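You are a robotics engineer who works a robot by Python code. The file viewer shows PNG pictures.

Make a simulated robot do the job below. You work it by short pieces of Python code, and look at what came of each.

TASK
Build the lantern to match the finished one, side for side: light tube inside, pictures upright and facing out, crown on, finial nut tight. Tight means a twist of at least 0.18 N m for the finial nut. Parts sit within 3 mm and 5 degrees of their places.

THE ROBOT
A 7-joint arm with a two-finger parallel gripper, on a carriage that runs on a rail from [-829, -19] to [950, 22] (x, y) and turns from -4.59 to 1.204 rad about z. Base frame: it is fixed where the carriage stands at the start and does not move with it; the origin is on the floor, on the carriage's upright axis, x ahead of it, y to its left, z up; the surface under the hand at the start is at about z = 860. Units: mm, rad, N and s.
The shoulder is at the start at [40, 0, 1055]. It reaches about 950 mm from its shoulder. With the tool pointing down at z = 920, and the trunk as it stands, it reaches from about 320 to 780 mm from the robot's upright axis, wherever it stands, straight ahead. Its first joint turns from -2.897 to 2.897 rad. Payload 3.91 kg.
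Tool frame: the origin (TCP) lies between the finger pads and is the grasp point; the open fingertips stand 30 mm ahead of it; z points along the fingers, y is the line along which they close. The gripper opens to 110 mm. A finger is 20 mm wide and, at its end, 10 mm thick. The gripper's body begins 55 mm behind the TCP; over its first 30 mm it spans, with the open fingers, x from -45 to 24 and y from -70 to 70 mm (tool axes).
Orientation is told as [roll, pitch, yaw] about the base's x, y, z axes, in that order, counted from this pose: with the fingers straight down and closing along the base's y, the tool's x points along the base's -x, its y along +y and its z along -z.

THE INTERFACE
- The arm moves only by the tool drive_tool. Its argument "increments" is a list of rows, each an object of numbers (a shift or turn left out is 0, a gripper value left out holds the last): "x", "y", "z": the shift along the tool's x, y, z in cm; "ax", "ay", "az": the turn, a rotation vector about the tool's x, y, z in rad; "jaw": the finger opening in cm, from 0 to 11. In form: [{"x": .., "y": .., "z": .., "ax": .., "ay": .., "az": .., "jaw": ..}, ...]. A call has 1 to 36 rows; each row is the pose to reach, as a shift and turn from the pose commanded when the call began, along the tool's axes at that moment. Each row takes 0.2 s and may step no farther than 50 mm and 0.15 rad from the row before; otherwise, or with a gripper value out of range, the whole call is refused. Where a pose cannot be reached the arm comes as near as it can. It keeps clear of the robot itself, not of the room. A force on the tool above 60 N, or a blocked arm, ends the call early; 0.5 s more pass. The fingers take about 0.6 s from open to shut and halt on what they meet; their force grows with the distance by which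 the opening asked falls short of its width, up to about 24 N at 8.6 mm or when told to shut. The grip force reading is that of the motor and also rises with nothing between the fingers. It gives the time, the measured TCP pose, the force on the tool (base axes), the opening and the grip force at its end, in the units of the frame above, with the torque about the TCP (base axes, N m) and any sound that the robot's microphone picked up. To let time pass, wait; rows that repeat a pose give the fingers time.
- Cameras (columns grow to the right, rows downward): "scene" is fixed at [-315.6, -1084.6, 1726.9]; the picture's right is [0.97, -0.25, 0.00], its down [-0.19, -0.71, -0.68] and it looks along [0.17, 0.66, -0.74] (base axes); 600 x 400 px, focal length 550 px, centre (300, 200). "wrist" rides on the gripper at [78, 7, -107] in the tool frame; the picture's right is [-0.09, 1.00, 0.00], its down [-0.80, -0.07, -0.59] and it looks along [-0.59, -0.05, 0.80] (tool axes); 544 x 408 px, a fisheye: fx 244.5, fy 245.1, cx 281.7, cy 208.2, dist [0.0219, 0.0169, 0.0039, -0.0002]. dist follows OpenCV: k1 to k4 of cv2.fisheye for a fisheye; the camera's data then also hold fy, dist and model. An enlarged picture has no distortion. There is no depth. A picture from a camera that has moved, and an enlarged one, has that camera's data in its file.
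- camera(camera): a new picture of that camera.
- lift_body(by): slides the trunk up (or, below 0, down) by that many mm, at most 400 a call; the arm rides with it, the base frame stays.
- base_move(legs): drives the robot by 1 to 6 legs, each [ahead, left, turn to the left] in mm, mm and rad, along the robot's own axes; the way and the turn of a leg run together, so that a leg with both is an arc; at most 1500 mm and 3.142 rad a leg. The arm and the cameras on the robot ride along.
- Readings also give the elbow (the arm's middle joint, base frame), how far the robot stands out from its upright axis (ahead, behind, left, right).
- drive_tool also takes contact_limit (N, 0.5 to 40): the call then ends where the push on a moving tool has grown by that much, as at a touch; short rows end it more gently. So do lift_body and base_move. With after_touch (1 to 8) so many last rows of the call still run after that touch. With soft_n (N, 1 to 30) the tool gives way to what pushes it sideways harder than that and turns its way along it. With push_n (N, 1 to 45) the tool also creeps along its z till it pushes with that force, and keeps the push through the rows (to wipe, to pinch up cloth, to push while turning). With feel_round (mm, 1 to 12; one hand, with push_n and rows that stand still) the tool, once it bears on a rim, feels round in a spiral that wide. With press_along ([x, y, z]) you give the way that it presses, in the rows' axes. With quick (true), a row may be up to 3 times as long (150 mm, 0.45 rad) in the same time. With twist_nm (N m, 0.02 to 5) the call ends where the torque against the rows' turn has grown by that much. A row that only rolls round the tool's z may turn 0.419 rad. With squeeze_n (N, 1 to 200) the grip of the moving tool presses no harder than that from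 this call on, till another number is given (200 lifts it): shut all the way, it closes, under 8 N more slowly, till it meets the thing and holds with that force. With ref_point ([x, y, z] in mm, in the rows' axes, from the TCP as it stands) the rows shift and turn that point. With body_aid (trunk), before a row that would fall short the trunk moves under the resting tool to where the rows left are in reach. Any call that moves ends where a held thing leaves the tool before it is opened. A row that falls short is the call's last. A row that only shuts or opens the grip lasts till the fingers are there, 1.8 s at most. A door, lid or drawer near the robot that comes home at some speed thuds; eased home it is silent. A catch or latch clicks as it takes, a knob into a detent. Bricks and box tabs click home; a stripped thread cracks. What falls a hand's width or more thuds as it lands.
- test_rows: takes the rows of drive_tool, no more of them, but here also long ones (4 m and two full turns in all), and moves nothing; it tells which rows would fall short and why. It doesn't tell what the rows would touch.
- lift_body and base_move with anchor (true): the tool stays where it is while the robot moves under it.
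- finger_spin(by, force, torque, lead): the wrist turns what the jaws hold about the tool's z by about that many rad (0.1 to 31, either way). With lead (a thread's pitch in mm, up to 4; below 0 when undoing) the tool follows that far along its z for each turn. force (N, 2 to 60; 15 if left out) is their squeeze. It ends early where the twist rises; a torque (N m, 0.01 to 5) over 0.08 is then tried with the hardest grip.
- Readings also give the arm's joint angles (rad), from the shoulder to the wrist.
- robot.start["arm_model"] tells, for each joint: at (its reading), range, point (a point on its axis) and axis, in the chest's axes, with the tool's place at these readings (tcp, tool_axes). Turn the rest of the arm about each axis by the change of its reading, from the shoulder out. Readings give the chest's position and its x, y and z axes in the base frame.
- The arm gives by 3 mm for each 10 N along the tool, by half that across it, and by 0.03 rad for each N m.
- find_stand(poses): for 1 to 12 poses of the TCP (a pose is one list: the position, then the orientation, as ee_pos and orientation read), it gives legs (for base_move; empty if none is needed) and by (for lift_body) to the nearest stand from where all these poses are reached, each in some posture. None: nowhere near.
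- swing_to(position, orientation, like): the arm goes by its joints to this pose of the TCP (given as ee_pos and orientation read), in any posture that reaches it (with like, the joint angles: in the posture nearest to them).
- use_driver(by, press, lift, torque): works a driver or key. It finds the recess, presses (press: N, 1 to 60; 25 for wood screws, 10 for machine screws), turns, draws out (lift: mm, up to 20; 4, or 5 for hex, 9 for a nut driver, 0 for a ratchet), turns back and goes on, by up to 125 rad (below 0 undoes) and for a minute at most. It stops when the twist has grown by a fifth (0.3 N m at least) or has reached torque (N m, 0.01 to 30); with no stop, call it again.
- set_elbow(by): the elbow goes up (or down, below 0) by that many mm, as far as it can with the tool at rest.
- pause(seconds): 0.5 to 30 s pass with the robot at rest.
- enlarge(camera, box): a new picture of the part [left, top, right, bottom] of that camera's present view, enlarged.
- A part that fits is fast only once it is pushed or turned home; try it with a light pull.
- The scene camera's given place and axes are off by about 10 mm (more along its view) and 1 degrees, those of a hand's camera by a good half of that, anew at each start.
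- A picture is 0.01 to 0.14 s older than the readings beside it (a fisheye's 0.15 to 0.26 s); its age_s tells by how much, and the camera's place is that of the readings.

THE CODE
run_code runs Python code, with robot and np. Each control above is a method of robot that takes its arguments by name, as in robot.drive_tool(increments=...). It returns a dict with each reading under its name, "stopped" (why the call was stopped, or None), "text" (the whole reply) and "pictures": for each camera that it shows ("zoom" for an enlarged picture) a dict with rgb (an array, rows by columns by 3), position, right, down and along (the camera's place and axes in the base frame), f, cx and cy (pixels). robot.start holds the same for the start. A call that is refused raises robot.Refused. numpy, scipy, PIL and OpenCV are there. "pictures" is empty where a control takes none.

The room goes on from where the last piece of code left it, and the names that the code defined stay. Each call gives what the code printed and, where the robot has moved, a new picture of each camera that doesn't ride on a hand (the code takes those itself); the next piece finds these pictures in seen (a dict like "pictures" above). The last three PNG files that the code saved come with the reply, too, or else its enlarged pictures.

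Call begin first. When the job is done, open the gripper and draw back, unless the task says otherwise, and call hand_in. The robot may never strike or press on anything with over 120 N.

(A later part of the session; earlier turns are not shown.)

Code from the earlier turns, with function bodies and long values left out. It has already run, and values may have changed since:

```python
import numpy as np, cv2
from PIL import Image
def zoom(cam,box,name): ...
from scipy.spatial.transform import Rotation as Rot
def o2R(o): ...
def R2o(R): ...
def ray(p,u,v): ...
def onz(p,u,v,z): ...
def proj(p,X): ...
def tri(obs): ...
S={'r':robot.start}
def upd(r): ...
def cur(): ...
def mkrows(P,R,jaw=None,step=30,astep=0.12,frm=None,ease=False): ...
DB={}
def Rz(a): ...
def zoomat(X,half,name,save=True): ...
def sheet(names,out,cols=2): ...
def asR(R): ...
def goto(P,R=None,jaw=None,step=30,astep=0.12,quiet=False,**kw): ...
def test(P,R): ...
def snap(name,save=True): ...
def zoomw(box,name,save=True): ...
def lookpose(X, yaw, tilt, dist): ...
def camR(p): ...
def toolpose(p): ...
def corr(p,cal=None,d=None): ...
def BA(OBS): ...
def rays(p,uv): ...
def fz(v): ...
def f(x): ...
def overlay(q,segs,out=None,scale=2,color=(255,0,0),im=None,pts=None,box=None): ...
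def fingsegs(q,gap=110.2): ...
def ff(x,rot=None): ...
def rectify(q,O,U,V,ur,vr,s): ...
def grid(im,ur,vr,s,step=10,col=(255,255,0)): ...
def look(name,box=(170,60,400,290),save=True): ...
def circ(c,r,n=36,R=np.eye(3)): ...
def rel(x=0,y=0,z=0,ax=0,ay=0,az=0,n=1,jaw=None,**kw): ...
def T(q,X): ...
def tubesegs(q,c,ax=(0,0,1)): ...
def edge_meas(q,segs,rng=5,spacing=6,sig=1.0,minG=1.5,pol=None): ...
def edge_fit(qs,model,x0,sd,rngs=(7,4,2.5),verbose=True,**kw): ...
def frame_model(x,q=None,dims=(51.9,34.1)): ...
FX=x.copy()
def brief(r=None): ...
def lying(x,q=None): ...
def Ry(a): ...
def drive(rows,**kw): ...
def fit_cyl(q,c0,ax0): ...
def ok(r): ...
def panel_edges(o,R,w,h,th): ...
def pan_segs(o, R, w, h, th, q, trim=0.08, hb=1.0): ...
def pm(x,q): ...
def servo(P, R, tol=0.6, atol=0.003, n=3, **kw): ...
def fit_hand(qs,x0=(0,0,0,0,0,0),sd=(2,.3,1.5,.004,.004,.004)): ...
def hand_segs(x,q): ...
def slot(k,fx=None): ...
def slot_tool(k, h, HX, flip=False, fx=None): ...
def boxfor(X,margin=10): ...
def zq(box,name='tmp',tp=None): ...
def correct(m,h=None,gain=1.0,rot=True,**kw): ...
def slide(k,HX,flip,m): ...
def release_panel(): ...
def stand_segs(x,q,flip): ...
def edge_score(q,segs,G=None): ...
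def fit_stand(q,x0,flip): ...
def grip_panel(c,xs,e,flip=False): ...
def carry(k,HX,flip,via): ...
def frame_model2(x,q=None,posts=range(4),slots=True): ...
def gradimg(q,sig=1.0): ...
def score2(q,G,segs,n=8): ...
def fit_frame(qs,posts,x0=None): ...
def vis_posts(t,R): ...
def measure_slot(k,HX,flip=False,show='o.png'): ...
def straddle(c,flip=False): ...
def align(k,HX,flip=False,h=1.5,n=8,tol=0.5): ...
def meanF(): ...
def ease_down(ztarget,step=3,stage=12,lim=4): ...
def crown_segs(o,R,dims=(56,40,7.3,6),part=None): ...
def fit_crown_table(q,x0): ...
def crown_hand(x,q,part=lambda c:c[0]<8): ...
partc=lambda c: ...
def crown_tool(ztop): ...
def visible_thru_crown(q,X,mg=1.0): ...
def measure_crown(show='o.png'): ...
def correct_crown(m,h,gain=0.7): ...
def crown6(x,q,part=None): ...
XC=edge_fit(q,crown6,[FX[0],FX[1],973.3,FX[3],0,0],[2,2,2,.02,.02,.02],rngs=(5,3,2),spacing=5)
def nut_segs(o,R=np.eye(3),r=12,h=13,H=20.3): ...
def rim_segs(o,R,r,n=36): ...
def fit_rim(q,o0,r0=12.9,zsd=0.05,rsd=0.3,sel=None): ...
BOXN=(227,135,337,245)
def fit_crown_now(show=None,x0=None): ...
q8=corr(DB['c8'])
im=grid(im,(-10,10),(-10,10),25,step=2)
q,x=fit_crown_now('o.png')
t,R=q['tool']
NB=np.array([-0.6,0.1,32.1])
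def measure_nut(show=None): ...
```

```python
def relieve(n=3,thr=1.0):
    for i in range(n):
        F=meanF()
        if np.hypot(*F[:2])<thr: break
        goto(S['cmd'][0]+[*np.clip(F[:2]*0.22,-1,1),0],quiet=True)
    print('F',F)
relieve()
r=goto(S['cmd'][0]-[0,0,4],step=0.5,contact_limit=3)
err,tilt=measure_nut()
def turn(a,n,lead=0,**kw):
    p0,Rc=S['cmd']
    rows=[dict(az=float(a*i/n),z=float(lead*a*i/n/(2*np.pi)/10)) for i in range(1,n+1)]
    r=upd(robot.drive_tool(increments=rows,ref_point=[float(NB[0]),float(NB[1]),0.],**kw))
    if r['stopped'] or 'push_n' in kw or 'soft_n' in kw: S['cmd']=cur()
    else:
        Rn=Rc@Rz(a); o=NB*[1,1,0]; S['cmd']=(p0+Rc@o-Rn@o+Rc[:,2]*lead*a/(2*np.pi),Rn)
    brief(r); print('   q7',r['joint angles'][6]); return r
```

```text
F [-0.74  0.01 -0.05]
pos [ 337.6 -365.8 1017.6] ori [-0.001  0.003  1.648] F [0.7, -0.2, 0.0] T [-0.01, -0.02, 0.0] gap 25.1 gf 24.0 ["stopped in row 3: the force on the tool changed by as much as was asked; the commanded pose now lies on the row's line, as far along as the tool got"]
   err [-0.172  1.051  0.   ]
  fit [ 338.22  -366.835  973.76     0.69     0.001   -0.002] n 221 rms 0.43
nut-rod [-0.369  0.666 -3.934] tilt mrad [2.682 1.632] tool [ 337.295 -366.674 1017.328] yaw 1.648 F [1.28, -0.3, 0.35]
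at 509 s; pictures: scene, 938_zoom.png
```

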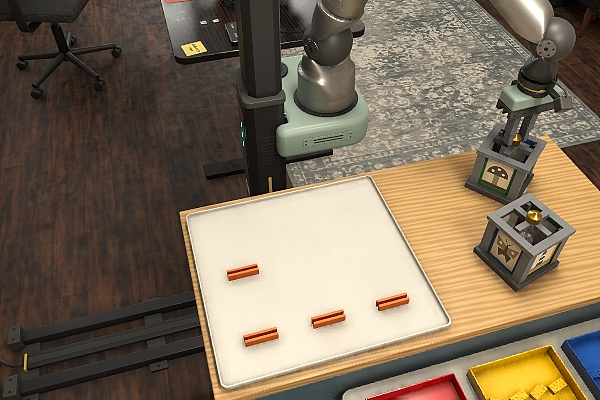

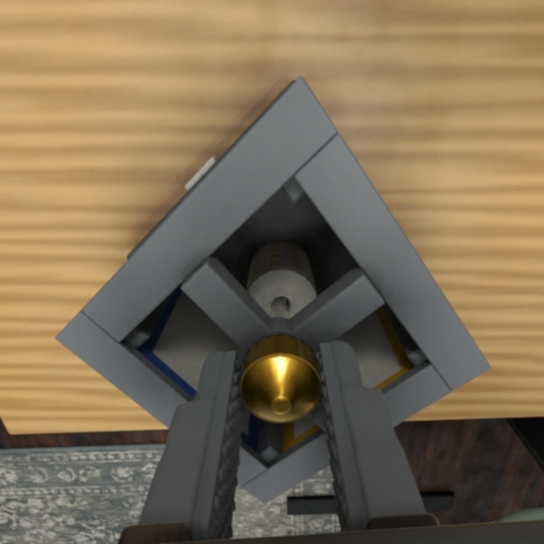

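```python
for i in range(3):
    r=turn(1.571,10,push_n=4,twist_nm=0.15)
    err,tilt=measure_nut('o.png')
    if r['stopped']: break
    if np.hypot(*S['r']['mean force'][:2])>2: relieve()
```

```text
pos [ 337. -366. 1017.] ori [-0.004 -0.004  0.08 ] F [2.6, -0.4, 1.3] T [0.04, -0.02, 0.02] gap 25.1 gf 24.3 []
   q7 -0.986
  fit [ 338.574 -366.486  973.264    0.692    0.002   -0.005] n 224 rms 0.59
nut-rod [ 0.067  0.473 -4.03 ] tilt mrad [2.935 3.837] tool [ 337.277 -366.066 1016.732] yaw 0.08 F [3.15, -0.14, 2.28]
F [0.82 0.13 2.68]
pos [ 338.8 -364.8 1017. ] ori [ 0.    -0.005 -1.494] F [0.8, -0.5, 3.1] T [-0.02, 0.0, 0.02] gap 25.1 gf 24.5 []
   q7 0.487
  fit [ 339.01  -365.608  973.941    0.691    0.002   -0.004] n 203 rms 0.62
nut-rod [ 0.064 -0.292 -4.702] tilt mrad [ 3.967 -0.134] tool [ 338.284 -365.182 1016.736] yaw -1.496 F [1.11, 0.31, 3.43]
pos [ 339.6 -366.3 1016.4] ori [-0.002 -0.003 -3.067] F [0.1, -0.3, 2.4] T [-0.01, 0.01, -0.02] gap 25.1 gf 24.6 []
   q7 1.925
  fit [ 339.797 -366.894  973.913    0.691    0.001   -0.   ] n 224 rms 0.51
nut-rod [-0.627  0.078 -4.858] tilt mrad [ 0.241 -3.149] tool [ 339.211 -366.663 1016.554] yaw -3.067 F [0.43, -0.07, 3.25]
at 521 s; pictures: scene, o.png
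```

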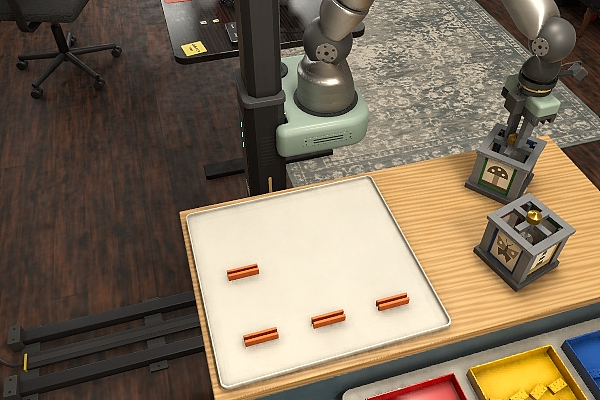

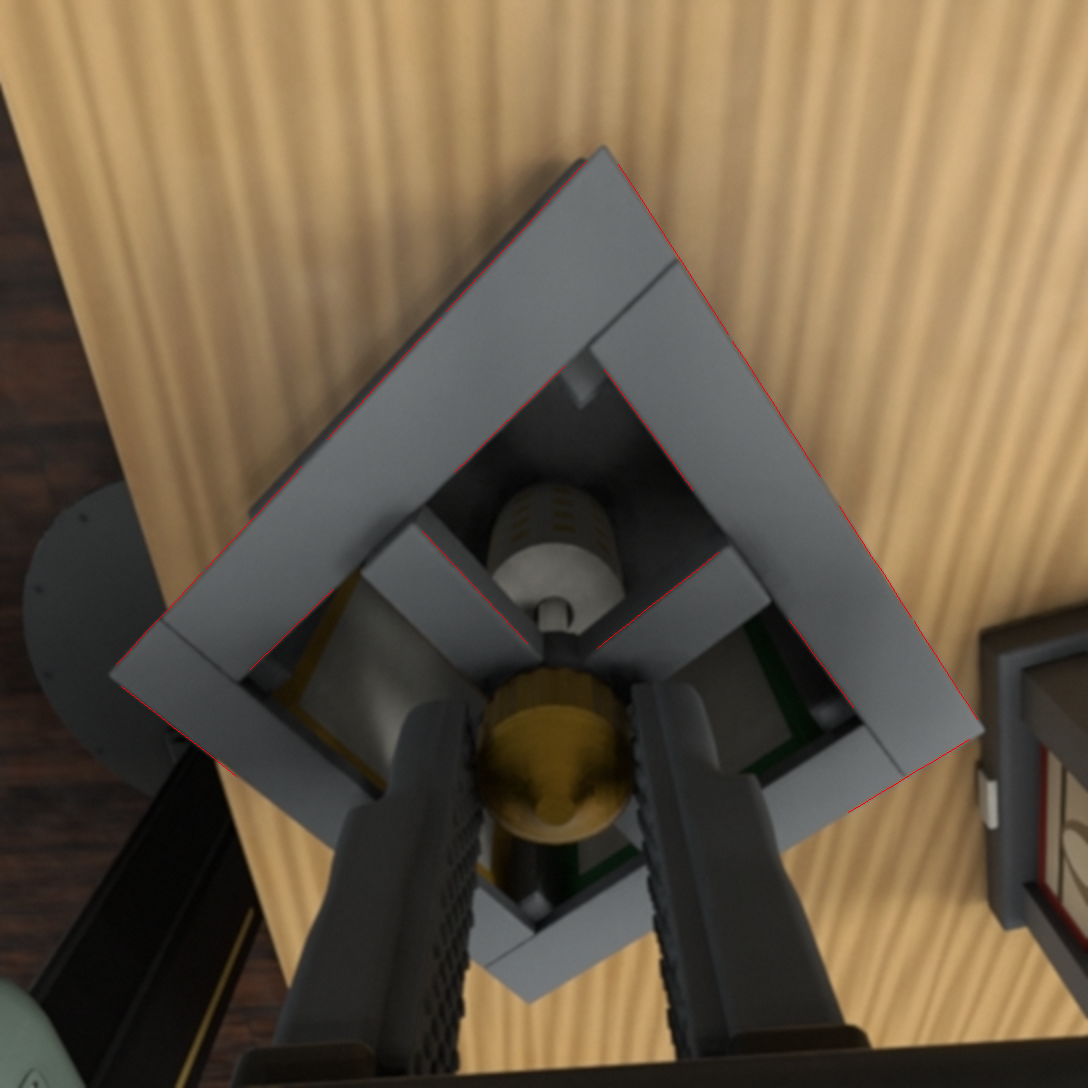

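```python
r=goto(S['cmd'][0]+[0,0,3.5],step=0.5,contact_limit=6)
print('pull',meanF(),cur()[0])
F=meanF()
if F[2]<-1.5: goto(S['cmd'][0]+[0,0,(F[2]+0.6)*0.25],step=1)
relieve()
err,tilt=measure_nut()
```

```text
pos [ 339.6 -366.2 1016.4] ori [ 0.001 -0.002 -3.068] F [-0.5, -3.0, -1.8] T [-0.03, -0.02, 0.02] gap 25.1 gf 24.0 []
   err [ 0.   0.1 -3.5]
pull [ 0.4  -2.96 -1.97] [ 339.6 -366.2 1016.4]
pos [ 339.6 -366.2 1016.4] ori [ 0.001 -0.002 -3.068] F [0.1, -3.5, -2.2] T [-0.03, -0.01, 0.04] gap 25.1 gf 24.1 []
   err [ 0.     0.1   -3.175]
F [ 0.38 -0.38 -2.6 ]
  fit [ 339.573 -366.337  974.346    0.691    0.002   -0.002] n 226 rms 0.52
nut-rod [-0.608  0.071 -4.835] tilt mrad [-1.161 -2.026] tool [ 338.97  -366.157 1017.01 ] yaw -3.064 F [0.3, 0.14, -2.92]
at 526 s; pictures: scene, 967_zoom.png
```

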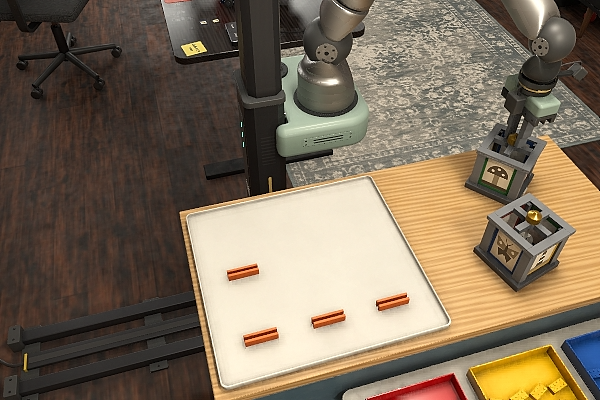

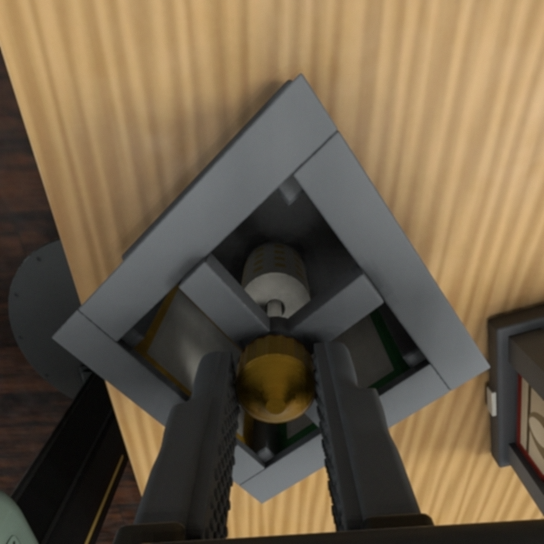

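```python
goto(S['cmd'][0]-[0,0,1.4],step=0.7); print(meanF())
rel(jaw=38,n=2); print(cur()[0],S['cmd'][0])
p0=S['cmd'][0]
ok(goto(p0,[0,0,-1.6])); ok(goto(p0,[0,0,-0.1]))
def nut_state(show='o.png'):
    q,x=fit_crown_now(None); t,R=q['tool']
    qn=zq(BOXN,'nn',tp=q['tool']); rod=x[:3]+[-0.65,0,0]
    if show: 
        im=overlay(qn,circ(rod+[0,0,6.5],12)+circ(rod+[0,0,28],2.9),scale=2); im.save(show)
    print('rod axis in tool',R.T@(rod+[0,0,15]-t),'tool',t,R2o(R),'crown yaw',x[3])
    return q,x,qn
q,x,qn=nut_state()
```

```text
pos [ 339.6 -366.2 1016.4] ori [ 0.    -0.002 -3.064] F [0.0, 0.0, -0.2] T [0.01, 0.01, -0.05] gap 25.1 gf 23.7 []
   err [-0.062  0.703 -1.775]
[-0.01  0.08  0.01]
pos [ 339.6 -366.2 1016.4] ori [ 0.    -0.002 -3.064] F [-0.6, -0.2, 0.2] T [0.02, 0.01, 0.0] gap 38.0 gf 0.0 []
[ 339.6 -366.2 1016.4] [ 339.662 -366.903 1018.175]
pos [ 338.1 -366.7 1016.6] ori [ 0.004 -0.006 -1.598] F [-0.2, -0.5, 0.1] T [-0.02, 0.01, -0.02] gap 38.0 gf 0.0 []
   err [-1.562  0.203 -1.575]
pos [ 338.6 -366.  1017.2] ori [-0.003 -0.007 -0.09 ] F [-0.2, -1.0, 0.3] T [0.01, -0.01, -0.01] gap 38.0 gf 0.1 []
   err [-1.062  0.903 -0.975]
  fit [ 338.36  -366.395  973.006    0.691    0.003   -0.002] n 220 rms 0.42
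rod axis in tool [ 1.177  0.188 28.459] tool [ 338.702 -366.606 1016.471] [-0.002 -0.006 -0.093] crown yaw 0.691257843037827
at 534 s; pictures: scene, o.png
```

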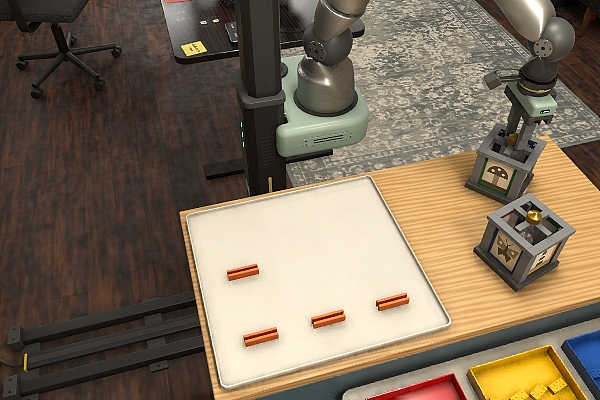

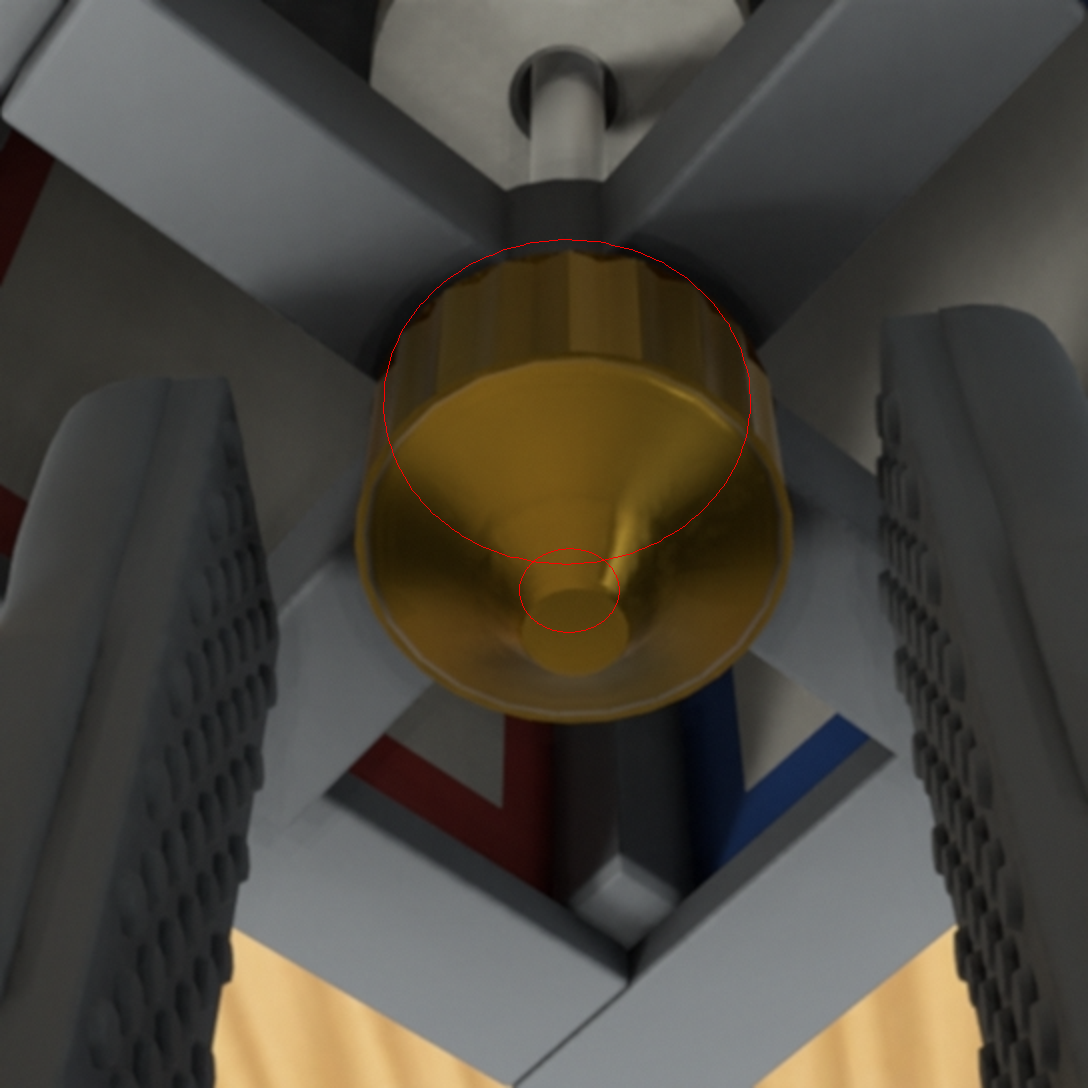

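```python
def centre_nut(ztcp=None,n=5):
    for i in range(n):
        q,x,qn=nut_state(); t,R=q['tool']; e=R.T@(x[:3]+[-0.65,0,15]-t); e[1]+=0.2
        dz=0 if ztcp is None else (t[2]-x[2])-ztcp
        tilt=np.cross(R[:,2],[0,0,-1])
        if np.abs(e[:2]).max()<0.55 and abs(dz)<0.7 and np.abs(tilt).max()<0.007: return True
        dR=Rot.from_rotvec(tilt*(0.7 if np.abs(tilt).max()>0.005 else 0)).as_matrix(); p0,Rc=S['cmd']; piv=p0+Rc@[0,0,25]
        ok(goto(piv+dR@(p0-piv)+R@[e[0]*.7,e[1]*.7,dz*.8],dR@Rc,step=2,quiet=True,contact_limit=3))
    return False
print(centre_nut(43))
r=upd(robot.finger_spin(by=12.6,force=15,lead=1.0)); print(r['text']); S['cmd']=cur()
q,x,qn=nut_state()
```

```text
fit [ 338.402 -366.424  973.06     0.691    0.003   -0.002] n 222 rms 0.44
rod axis in tool [ 1.126  0.206 28.403] tool [ 338.692 -366.651 1016.47 ] [-0.002 -0.006 -0.094] crown yaw 0.691204466779421
  fit [ 338.328 -367.437  973.356    0.692    0.002   -0.001] n 222 rms 0.47
rod axis in tool [ 0.324 -0.928 27.397] tool [ 338.158 -366.479 1015.75 ] [-0.003  0.002 -0.093] crown yaw 0.6922714524395911
  fit [ 337.335 -366.45   973.902    0.692    0.002   -0.001] n 224 rms 0.45
rod axis in tool [ 0.108  0.075 28.429] tool [ 336.875 -366.457 1017.331] [-0.003  0.003 -0.094] crown yaw 0.692249522825156
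True
t: 573.7
ee_pos: [338.2, -364.1, 1016.7]
orientation: [0.001, 0.009, 3.007]
force: [-0.4, -0.2, 0.0]
mean force: [0.05, 0.05, -0.18]
wrist_torque: [-0.02, 0.01, 0.02]
finger_gap: 39.1
grip_force: 0.1
joint angles: [0.194, 0.459, -0.876, 1.88, 0.428, 0.995, 2.018]
elbow: [219.8, -65.2, 1387.0]
trunk travel left (down, up): [-501.0, 89.0]
robot x, y, heading: [-1.6, 3.1, -0.003]
stands out: [1163.0, 1042.0, 220.0, 424.0]
chest position: [0.3, 1.1, 1056.2]
chest axes: [[1.0, 0.0, 0.0], [0.0, 1.0, 0.0], [0.0, 0.0, 1.0]]
fingers rolled: 12.601
strokes: 5
  fit [ 339.331 -365.933  974.059    0.691    0.003    0.001] n 213 rms 0.59
rod axis in tool [ 0.341  0.877 26.823] tool [ 338.213 -365.001 1015.878] [-0.001  0.009  3.008] crown yaw 0.6906194201543446
at 574 s; pictures: scene, o.png
```

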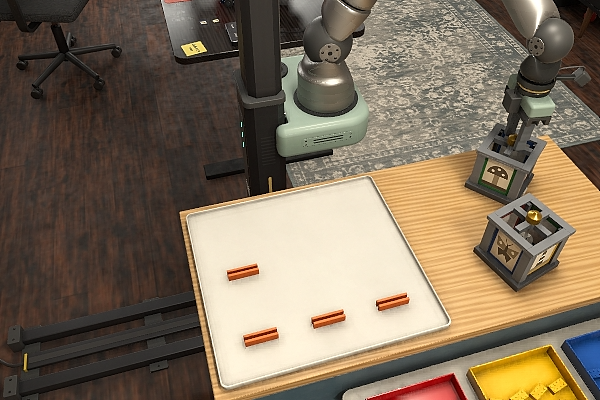

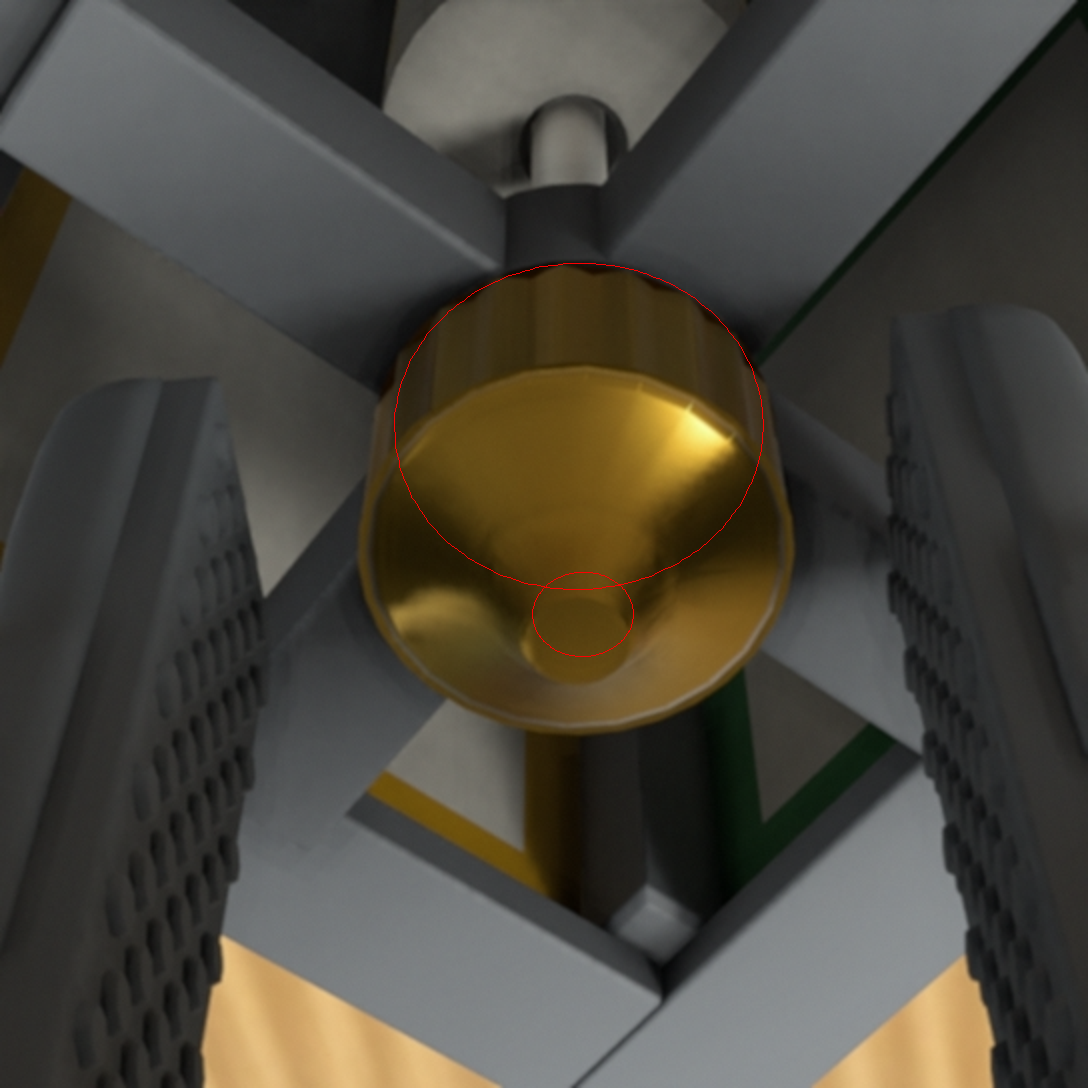

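```python
p0=S['cmd'][0]
ok(goto(p0,[0,0,-1.7])); ok(goto(p0,[0,0,-0.1]))
print(centre_nut(41.5))
r=upd(robot.finger_spin(by=22,force=15,lead=1.0,torque=0.08)); print(r['text']); S['cmd']=cur()
q,x,qn=nut_state()
z=zoom('scene',[485,115,545,155],'z1.png')
```

```text
pos [ 336.5 -365.1 1015.1] ori [ 0.002  0.004 -1.698] F [0.7, 0.2, 0.3] T [0.02, 0.0, -0.01] gap 39.1 gf 0.1 []
   err [-1.7 -1.  -1.6]
pos [ 338.3 -366.7 1014.9] ori [ 0.001  0.006 -0.095] F [0.3, -0.5, -0.4] T [0.03, 0.02, 0.0] gap 39.1 gf 0.1 []
   err [ 0.1 -2.6 -1.8]
  fit [ 338.418 -366.763  973.082    0.691    0.002   -0.002] n 224 rms 0.44
rod axis in tool [ 0.492 -0.143 27.473] tool [ 338.39  -366.726 1015.553] [ 0.002  0.004 -0.097] crown yaw 0.6912932722423721
  fit [ 338.674 -365.735  973.424    0.692    0.002   -0.001] n 219 rms 0.42
rod axis in tool [ 0.651 -1.156 26.403] tool [ 338.911 -364.723 1014.826] [ 0.002  0.005 -0.097] crown yaw 0.6923601463407727
  fit [ 338.006 -366.943  973.545    0.692    0.002   -0.001] n 211 rms 0.47
rod axis in tool [-0.512 -0.253 26.431] tool [ 337.003 -366.688 1014.979] [ 0.001  0.005 -0.097] crown yaw 0.692474563005244
True
t: 615.3
ee_pos: [337.5, -366.3, 1012.3]
orientation: [-0.006, 0.01, -1.595]
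force: [-0.1, 0.5, 0.9]
mean force: [-0.14, 0.14, -0.27]
wrist_torque: [-0.01, -0.03, -0.02]
finger_gap: 40.2
grip_force: 0.0
joint angles: [0.466, 0.379, -0.517, 1.868, 0.227, 0.962, 0.51]
elbow: [185.1, -94.6, 1396.1]
trunk travel left (down, up): [-501.0, 89.0]
robot x, y, heading: [-1.6, 3.1, -0.003]
stands out: [1163.0, 1042.0, 220.0, 425.0]
chest position: [0.3, 1.1, 1056.2]
chest axes: [[1.0, 0.0, 0.0], [0.0, 1.0, 0.0], [0.0, 0.0, 1.0]]
fingers rolled: 7.575
strokes: 5
stopped: the twist at the wrist rose to the torque asked for
  fit [ 338.353 -366.255  973.343    0.691    0.005   -0.004] n 211 rms 0.55
rod axis in tool [-0.044  0.089 24.955] tool [ 337.729 -366.439 1013.297] [-0.005  0.009 -1.595] crown yaw 0.6909120595522904
at 616 s; pictures: scene, o.png, z1.png
```

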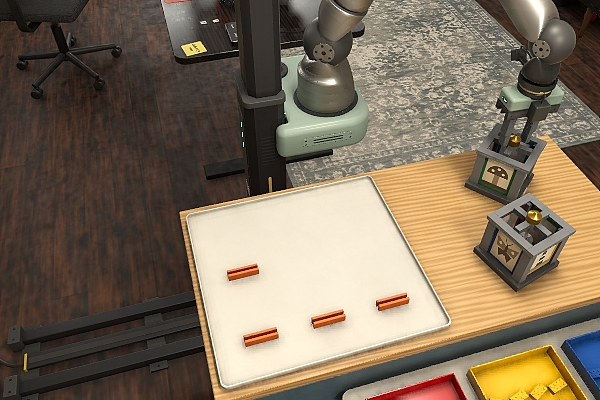

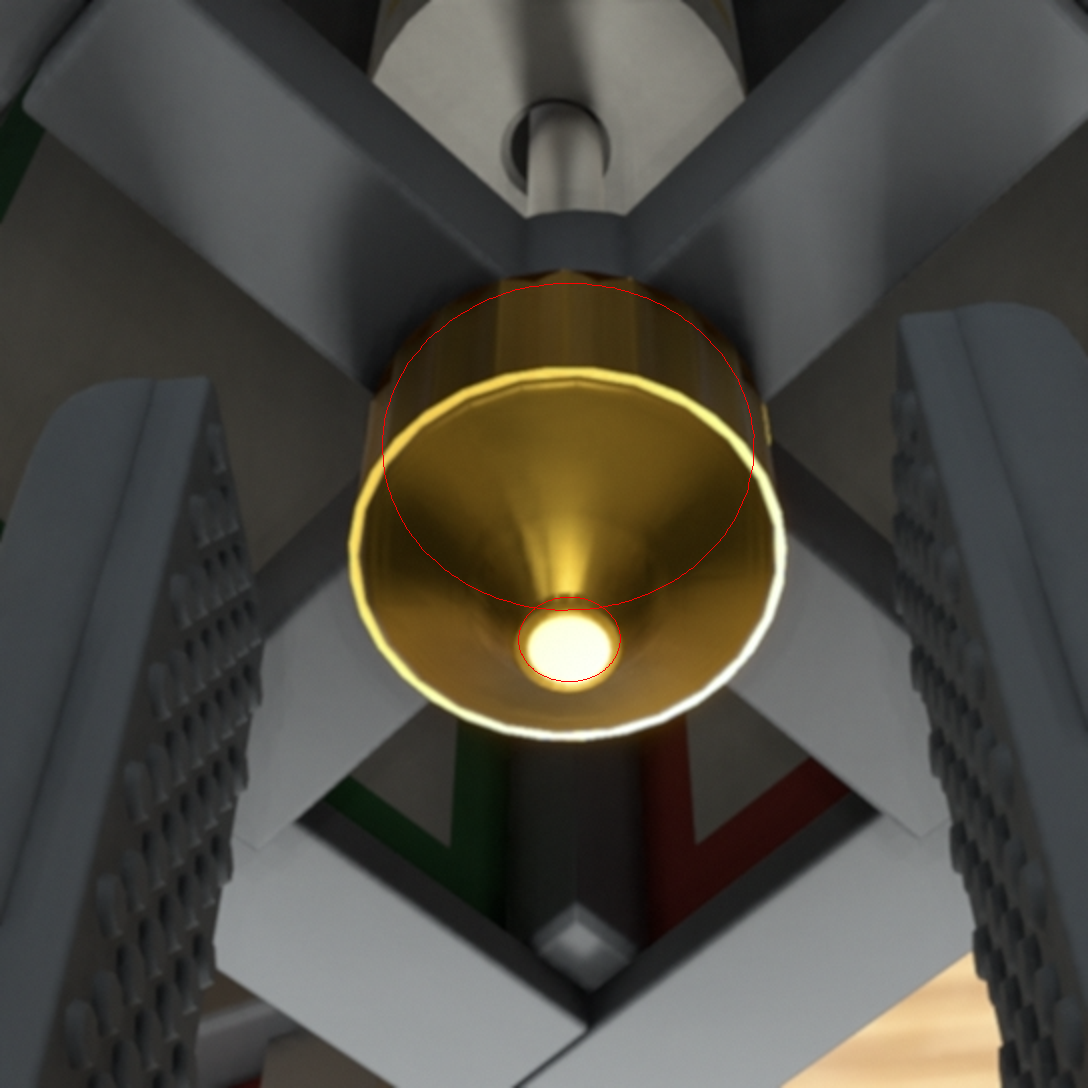

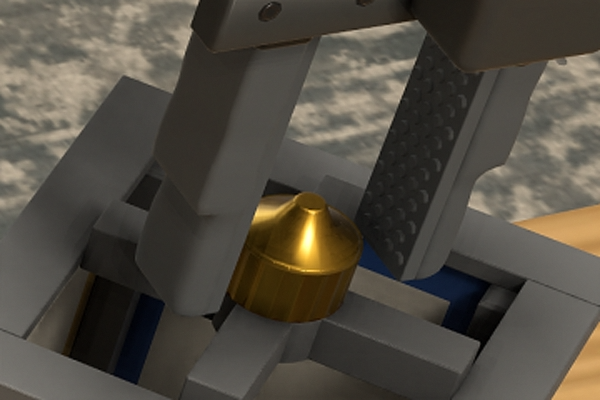

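```python
print(centre_nut(39.5))
def avgFT(n=12):
    Fs=[];Ts=[]
    for i in range(n):
        r=upd(robot.pause(seconds=0.5)); Fs.append(r['mean force']); Ts.append(r['wrist_torque'])
    return np.mean(Fs,0),np.mean(Ts,0)
F0,T0=avgFT(); print('open',F0,T0)
rel(jaw=30); rel(jaw=0,n=2,squeeze_n=200)
relieve()
F,Tq=avgFT(); print('shut',F,Tq)
NB=np.array([0,0,32.])
for i in range(6):
    r=rel(az=0.05,n=2,twist_nm=0.25)
    F,Tq=avgFT(6); print(i,'yaw',S['r']['orientation'][2],'F',F,'Tz',round(Tq[2]-T0[2],3))
    if abs(Tq[2]-T0[2])>0.2 or r['stopped']: break
q,x,qn=nut_state()
```

```text
fit [ 338.349 -366.261  973.349    0.691    0.004   -0.004] n 210 rms 0.54
rod axis in tool [-0.049  0.085 24.949] tool [ 337.729 -366.439 1013.297] [-0.005  0.009 -1.595] crown yaw 0.6909039885242618
  fit [ 338.771 -366.25   973.161    0.69     0.004   -0.004] n 208 rms 0.49
rod axis in tool [-0.047  0.113 23.931] tool [ 338.127 -366.425 1012.092] [-0.005  0.009 -1.595] crown yaw 0.6902710712496026
  fit [ 338.231 -365.811  973.298    0.691    0.004   -0.006] n 200 rms 0.8
rod axis in tool [ 0.052  0.008 24.61 ] tool [ 337.502 -365.838 1012.908] [ 0.003 -0.001 -1.595] crown yaw 0.6908961551778195
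True
open [0.067 0.01  0.068] [-0.006  0.007  0.   ]
pos [ 337.3 -365.5 1012.1] ori [ 0.003 -0.001 -1.596] F [-0.2, -0.5, 0.7] T [0.0, 0.01, -0.01] gap 29.7 gf 0.0 []
pos [ 337.3 -365.5 1012.1] ori [ 0.003 -0.001 -1.596] F [0.4, -0.6, 0.2] T [0.01, -0.03, -0.02] gap 23.6 gf 24.3 []
F [ 0.18 -0.23 -0.08]
shut [-0.012 -0.123  0.002] [ 0.004 -0.001 -0.016]
pos [ 337.3 -365.5 1012.1] ori [ 0.001  0.    -1.635] F [0.7, 0.1, -0.1] T [-0.02, -0.06, 0.09] gap 23.6 gf 24.4 []
0 yaw -1.637 F [ 0.088 -0.15   0.073] Tz 0.05
pos [ 337.3 -365.5 1012.1] ori [ 0.001  0.    -1.688] F [-0.9, 0.0, 1.0] T [0.0, 0.01, 0.08] gap 23.6 gf 23.7 []
1 yaw -1.692 F [-0.108 -0.095  0.112] Tz 0.035
pos [ 337.3 -365.5 1012.1] ori [ 0.002 -0.003 -1.733] F [0.2, 3.0, -0.5] T [-0.02, -0.02, 0.11] gap 23.6 gf 23.6 []
2 yaw -1.74 F [0.908 2.598 0.17 ] Tz 0.058
pos [ 337.3 -365.6 1012.1] ori [-0.001  0.    -1.787] F [0.2, 1.6, -0.8] T [0.0, 0.0, 0.12] gap 23.6 gf 24.3 []
3 yaw -1.787 F [-0.185  0.192 -0.248] Tz 0.055
pos [ 337.3 -365.6 1012.1] ori [-0.002  0.    -1.83 ] F [-0.1, 0.2, -0.7] T [0.0, 0.0, 0.14] gap 23.6 gf 23.9 []
4 yaw -1.84 F [-0.37   0.147 -0.432] Tz 0.062
pos [ 337.4 -365.5 1012.1] ori [ 0.001 -0.003 -1.879] F [-0.6, 0.2, -4.2] T [0.0, -0.01, 0.12] gap 23.6 gf 24.0 []
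5 yaw -1.887 F [-0.472  0.595 -3.65 ] Tz 0.067
  fit [ 338.428 -366.032  973.251    0.691    0.004   -0.   ] n 203 rms 0.64
rod axis in tool [-0.234  0.121 24.741] tool [ 337.8   -365.656 1012.991] [-0.001 -0.005 -1.888] crown yaw 0.6914592892302396
at 656 s; pictures: scene, o.png
```

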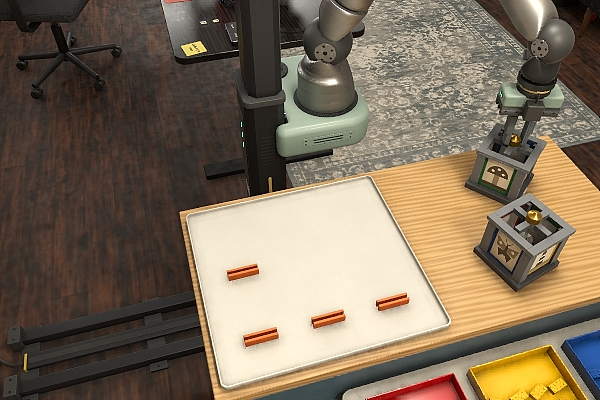

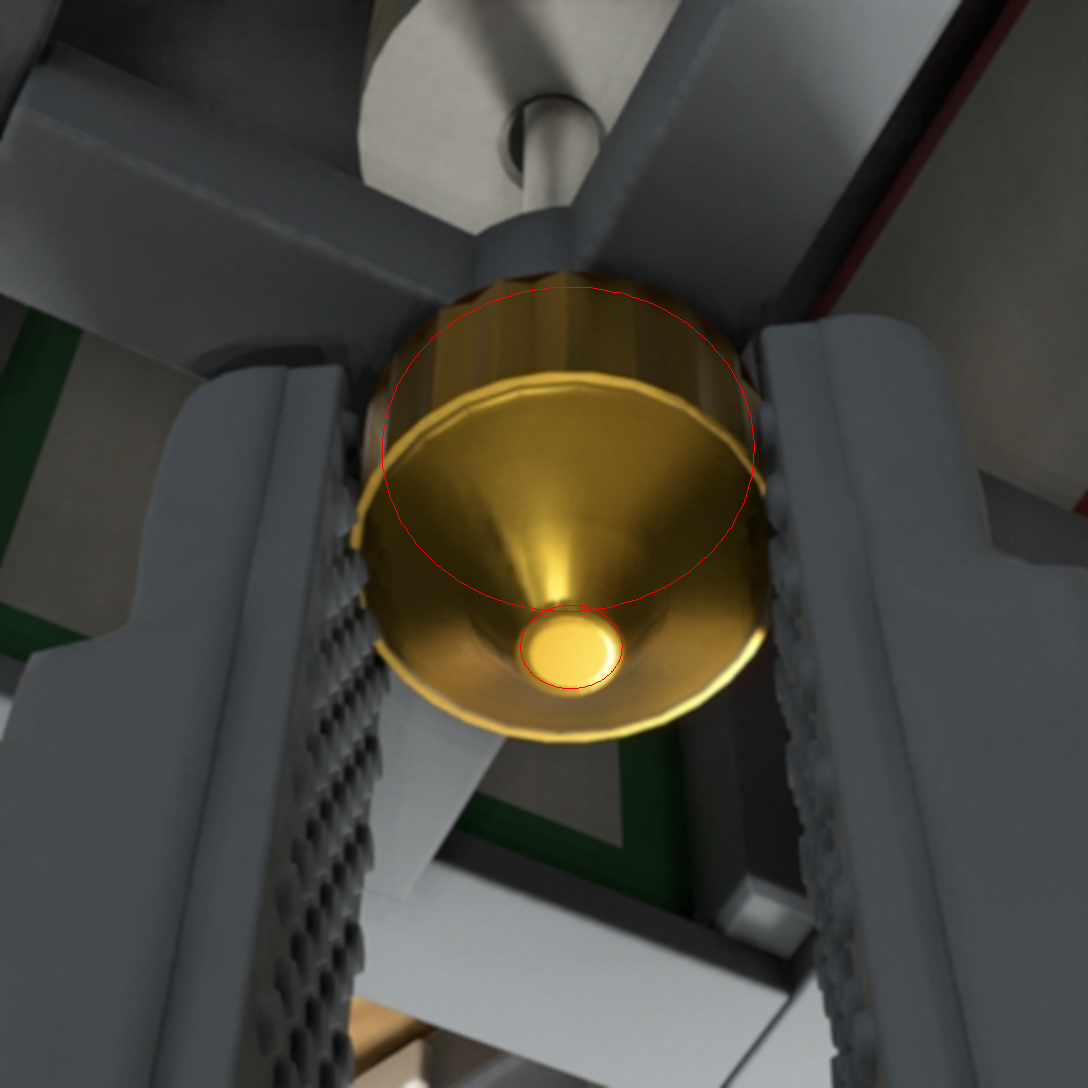

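```python
rel(z=0.7)
log=[]
for i in range(12):
    r=drive([dict(az=0.04*k,z=0.0006*k) for k in(1,2,3)],twist_nm=0.3)
    tz=r['wrist_torque'][2]; log.append(tz)
    r2=upd(robot.pause(seconds=0.5))
    print(i,'yaw',r['orientation'][2],'Tz',tz,'after',r2['wrist_torque'][2],'F',r2['mean force'],'gap',r['finger_gap'],r['stopped'],[l for l in r['text'].split('\n') if 'sound' in l or 'crack' in l])
    if r['stopped'] or (len(log)>1 and np.mean(log[-2:])>0.24): break
    F=np.array(r2['mean force'])
    if np.linalg.norm(F)>3: goto(S['cmd'][0]+np.clip(F*0.2,-1,1),quiet=True)
q,x,qn=nut_state()
```

```text
pos [ 337.4 -365.5 1012.1] ori [ 0.    -0.005 -1.887] F [-3.3, 2.4, -0.1] T [0.01, 0.01, 0.06] gap 23.6 gf 23.9 []
0 yaw -2.003 Tz 0.17 after 0.11 F [-1.25, 0.16, -0.3] gap 23.6 None []
1 yaw -2.121 Tz 0.2 after 0.18 F [-0.17, 0.42, 0.0] gap 23.6 None []
2 yaw -2.244 Tz 0.21 after 0.16 F [-2.71, -1.21, -0.16] gap 23.6 None []
3 yaw -2.363 Tz 0.23 after 0.14 F [-0.11, 0.28, 0.66] gap 23.6 None []
4 yaw -2.484 Tz 0.27 after 0.17 F [-3.2, -1.21, -0.3] gap 23.6 None []
  fit [ 338.228 -366.379  972.983    0.688    0.003    0.001] n 297 rms 0.59
rod axis in tool [-0.052  0.317 24.925] tool [ 337.505 -366.005 1012.907] [ 0.001 -0.005 -2.49 ] crown yaw 0.6881606993701658
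at 664 s; pictures: scene, o.png
```

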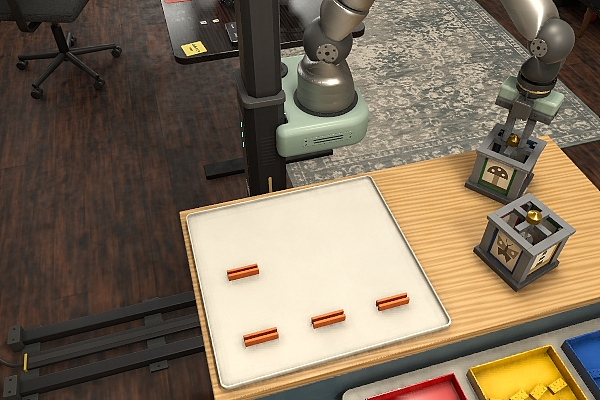

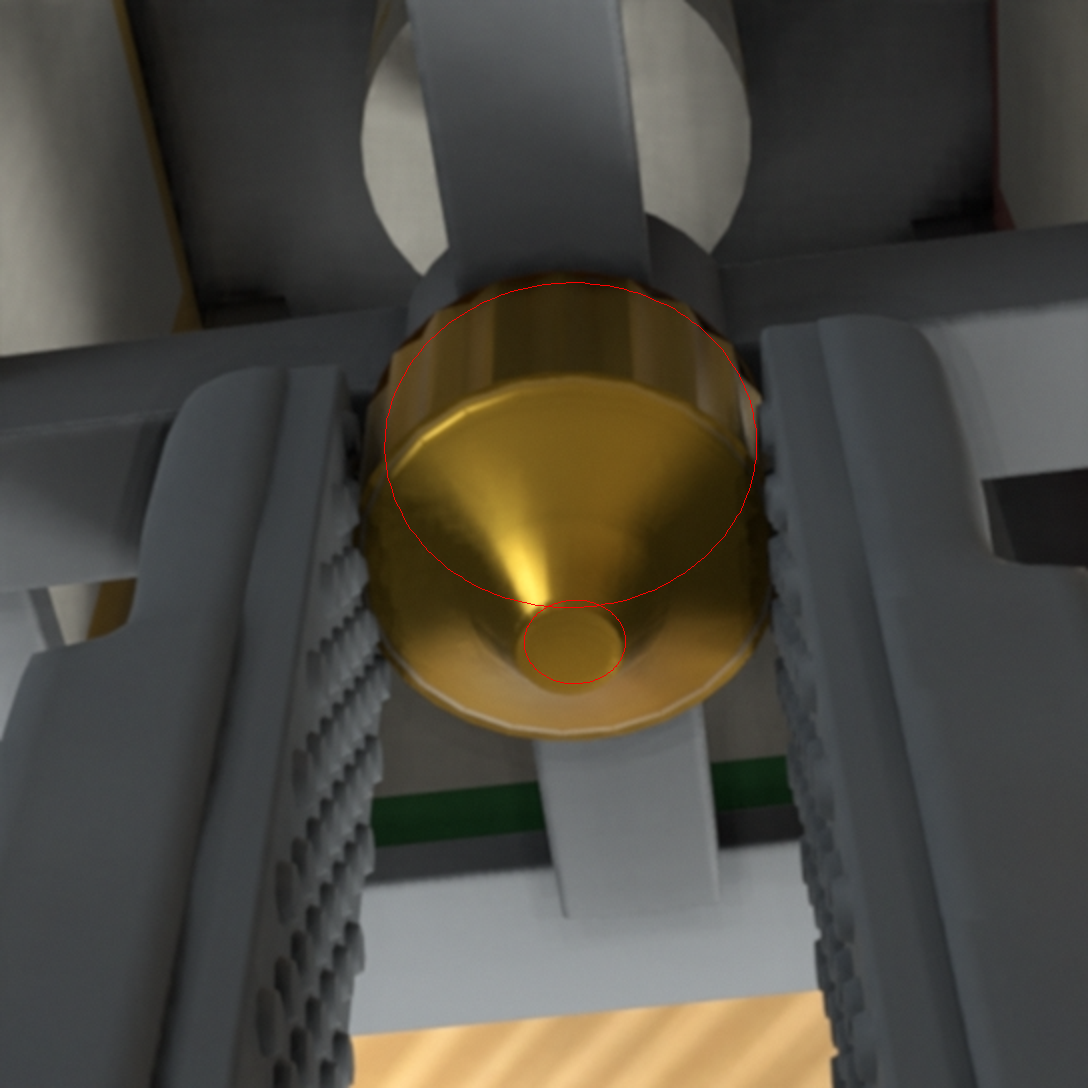

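```python
relieve()
for i in range(2):
    r=drive([dict(az=0.04*k,z=0.0006*k) for k in(1,2,3)],twist_nm=0.3)
    brief(r)
    Ts=[upd(robot.pause(seconds=0.5))['wrist_torque'][2] for k in range(6)]
    print('held',Ts,np.mean(Ts))
    if r['stopped'] or r['wrist_torque'][2]>0.33: break
q,x,qn=nut_state()
```

```text
F [-0.21  0.27  0.07]
pos [ 337.4 -365.5 1012.1] ori [ 0.004 -0.001 -2.593] F [-0.9, 0.5, -0.4] T [-0.01, 0.03, -0.14] gap 23.6 gf 24.5 ['stopped in row 3: the torque grew by the amount asked; the commanded pose is now the measured one']
held [-0.1, -0.09, -0.05, -0.04, 0.0, 0.01] -0.04499999999999999
  fit [ 339.002 -366.49   972.704    0.69    -0.002   -0.001] n 267 rms 0.57
rod axis in tool [-0.05   0.294 24.961] tool [ 338.185 -366.131 1012.663] [ 0.004  0.    -2.587] crown yaw 0.6902941803690296
at 670 s; pictures: scene, o.png
```

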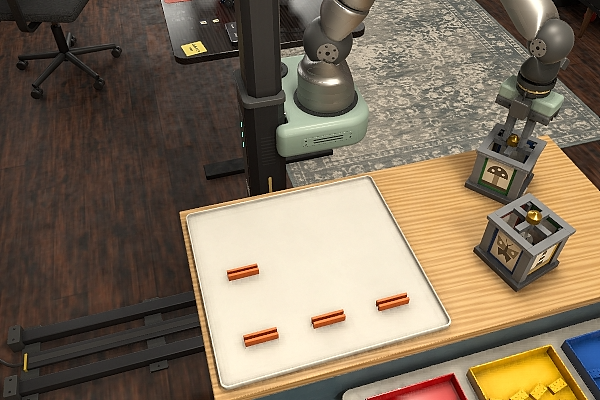

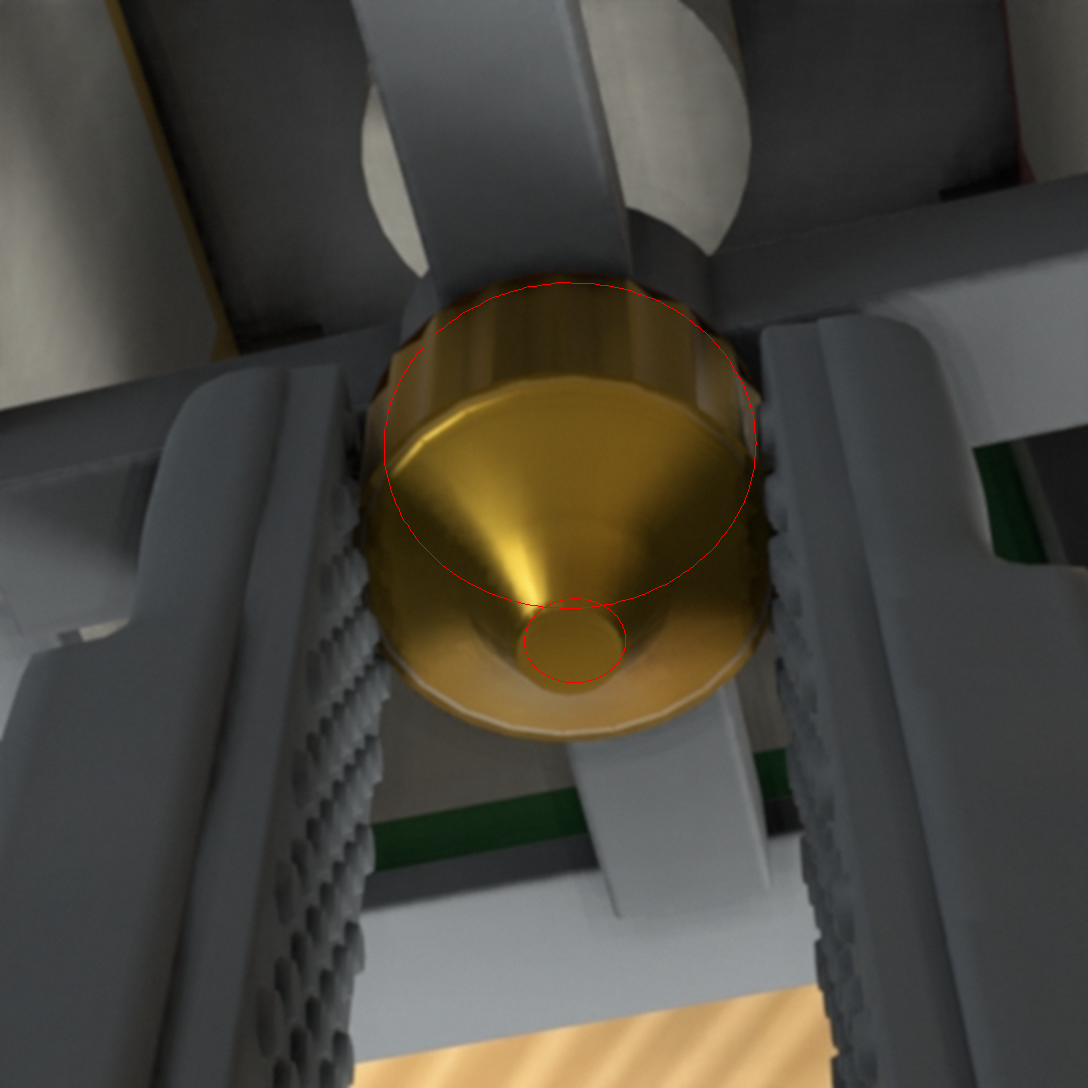

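```python
r=drive([dict(az=0.015),dict(az=0.03)]); brief(r)
Ts=[upd(robot.pause(seconds=0.5))['wrist_torque'][2] for k in range(3)]; print('held',Ts,S['r']['orientation'])
rel(jaw=40,n=2)
ok(goto(S['cmd'][0]+[0,0,30],step=8,contact_limit=4))
ok(goto(S['cmd'][0]+[0,0,40],step=15,jaw=110))
C=np.array([FX[0],FX[1],930.]); fin=[]
for i,k in enumerate([2,3,0,1]):
    pass
th=[slot(k)[1] for k in range(4)]
for k,yaw in[(1,th[1]-np.pi),(2,th[2]-np.pi),(3,th[3]-np.pi),(0,th[0]+np.pi)]:
    P=np.array([C[0],C[1],1075])-Rz(yaw)[:,0]*75
    print(k,yaw,P,test(P,[0,0,yaw]))
z=zoom('scene',[440,110,600,300],'z1.png')
```

```text
pos [ 337.4 -365.5 1012.1] ori [ 0.005 -0.003 -2.608] F [0.1, -3.5, 0.0] T [0.01, 0.01, 0.26] gap 23.6 gf 24.2 []
held [0.2, 0.17, 0.11] [0.007, 0.0, -2.617]
pos [ 338.  -364.6 1011.6] ori [ 0.005  0.    -2.617] F [0.0, 0.2, 0.1] T [0.0, -0.01, -0.01] gap 40.1 gf 0.0 []
pos [ 339.6 -367.1 1042.1] ori [ 0.007  0.    -2.617] F [0.2, -0.2, 0.2] T [0.0, -0.03, 0.02] gap 40.1 gf 0.1 []
   err [ 2.2 -1.6  0. ]
pos [ 338.2 -367.5 1081.7] ori [ 0.007  0.    -2.617] F [0.4, 0.6, 0.5] T [-0.01, -0.01, -0.03] gap 109.5 gf 0.1 []
   err [ 0.8 -2.  -0.4]
1 -2.455321908337425 [ 395.951 -319.155 1075.   ] every row is in reach
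2 -0.8845255815425284 [ 290.406 -308.659 1075.   ] every row is in reach
3 0.6862707452523682 [ 279.909 -414.204 1075.   ] would fall short: row 13, 14, 15 (row 13: joint 6, 7 at its end (1 is at the shoulder); short by 3.0 mm and 0.14 rad; another posture of the arm reaches the last pose; with body_aid the robot looks for a place from which the rows are in reach)
0 2.2570670720472648 [ 385.454 -424.701 1075.   ] every row is in reach
at 676 s; pictures: scene, z1.png
```

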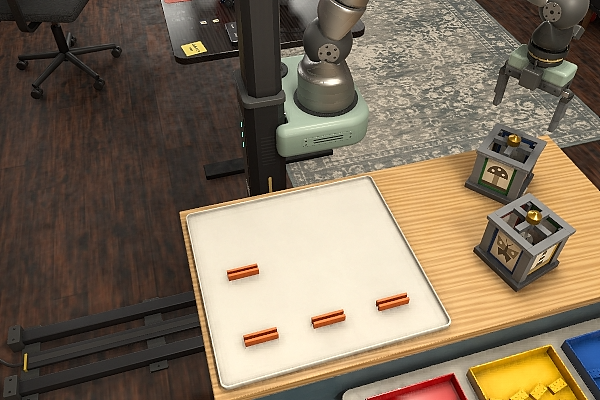

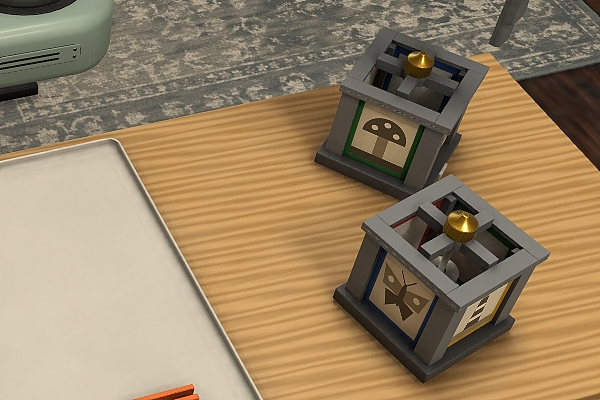

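```python
fin=[]
for k,yaw in[(0,-3.7),(1,-2.455),(2,-0.885),(3,0.686)]:
    P=np.array([C[0],C[1],1080])-Rz(yaw)[:,0]*75
    tx=test(P,[0,0,yaw]); assert 'every row' in tx,tx
    ok(goto(P,[0,0,yaw],step=20,quiet=True)); upd(robot.pause(seconds=.5))
    q=zq(boxfor([np.array([C[0],C[1],z])+Rz(FX[3]+j*np.pi/2)@[58,58,0] for j in range(4) for z in(861,975)],5),f'fin{k}'); fin.append(q)
    x=edge_fit(q,lambda x,q:crown6(x,q,lambda c:np.abs(c[:2]).max()>39),XC,[2,2,2,.02,.01,.01],rngs=(4,3,2),spacing=5)
sheet([q['rgb'][::-1,::-1] for q in fin],'o.png')
for q in fin: print(543-proj(q,[FX[0],FX[1],1001.8])[0])
```

```text
fit [ 339.409 -366.856  973.557    0.688    0.001   -0.003] n 322 rms 0.32
  fit [ 338.547 -366.482  973.438    0.687   -0.002    0.001] n 346 rms 0.29
  fit [ 339.354 -366.714  973.65     0.688   -0.001    0.   ] n 346 rms 0.41
  fit [ 338.051 -366.491  973.009    0.69     0.      -0.002] n 343 rms 0.32
[295.394 121.225]
[254.523 117.966]
[255.61  117.906]
[255.497 117.186]
at 689 s; pictures: scene, o.png
```

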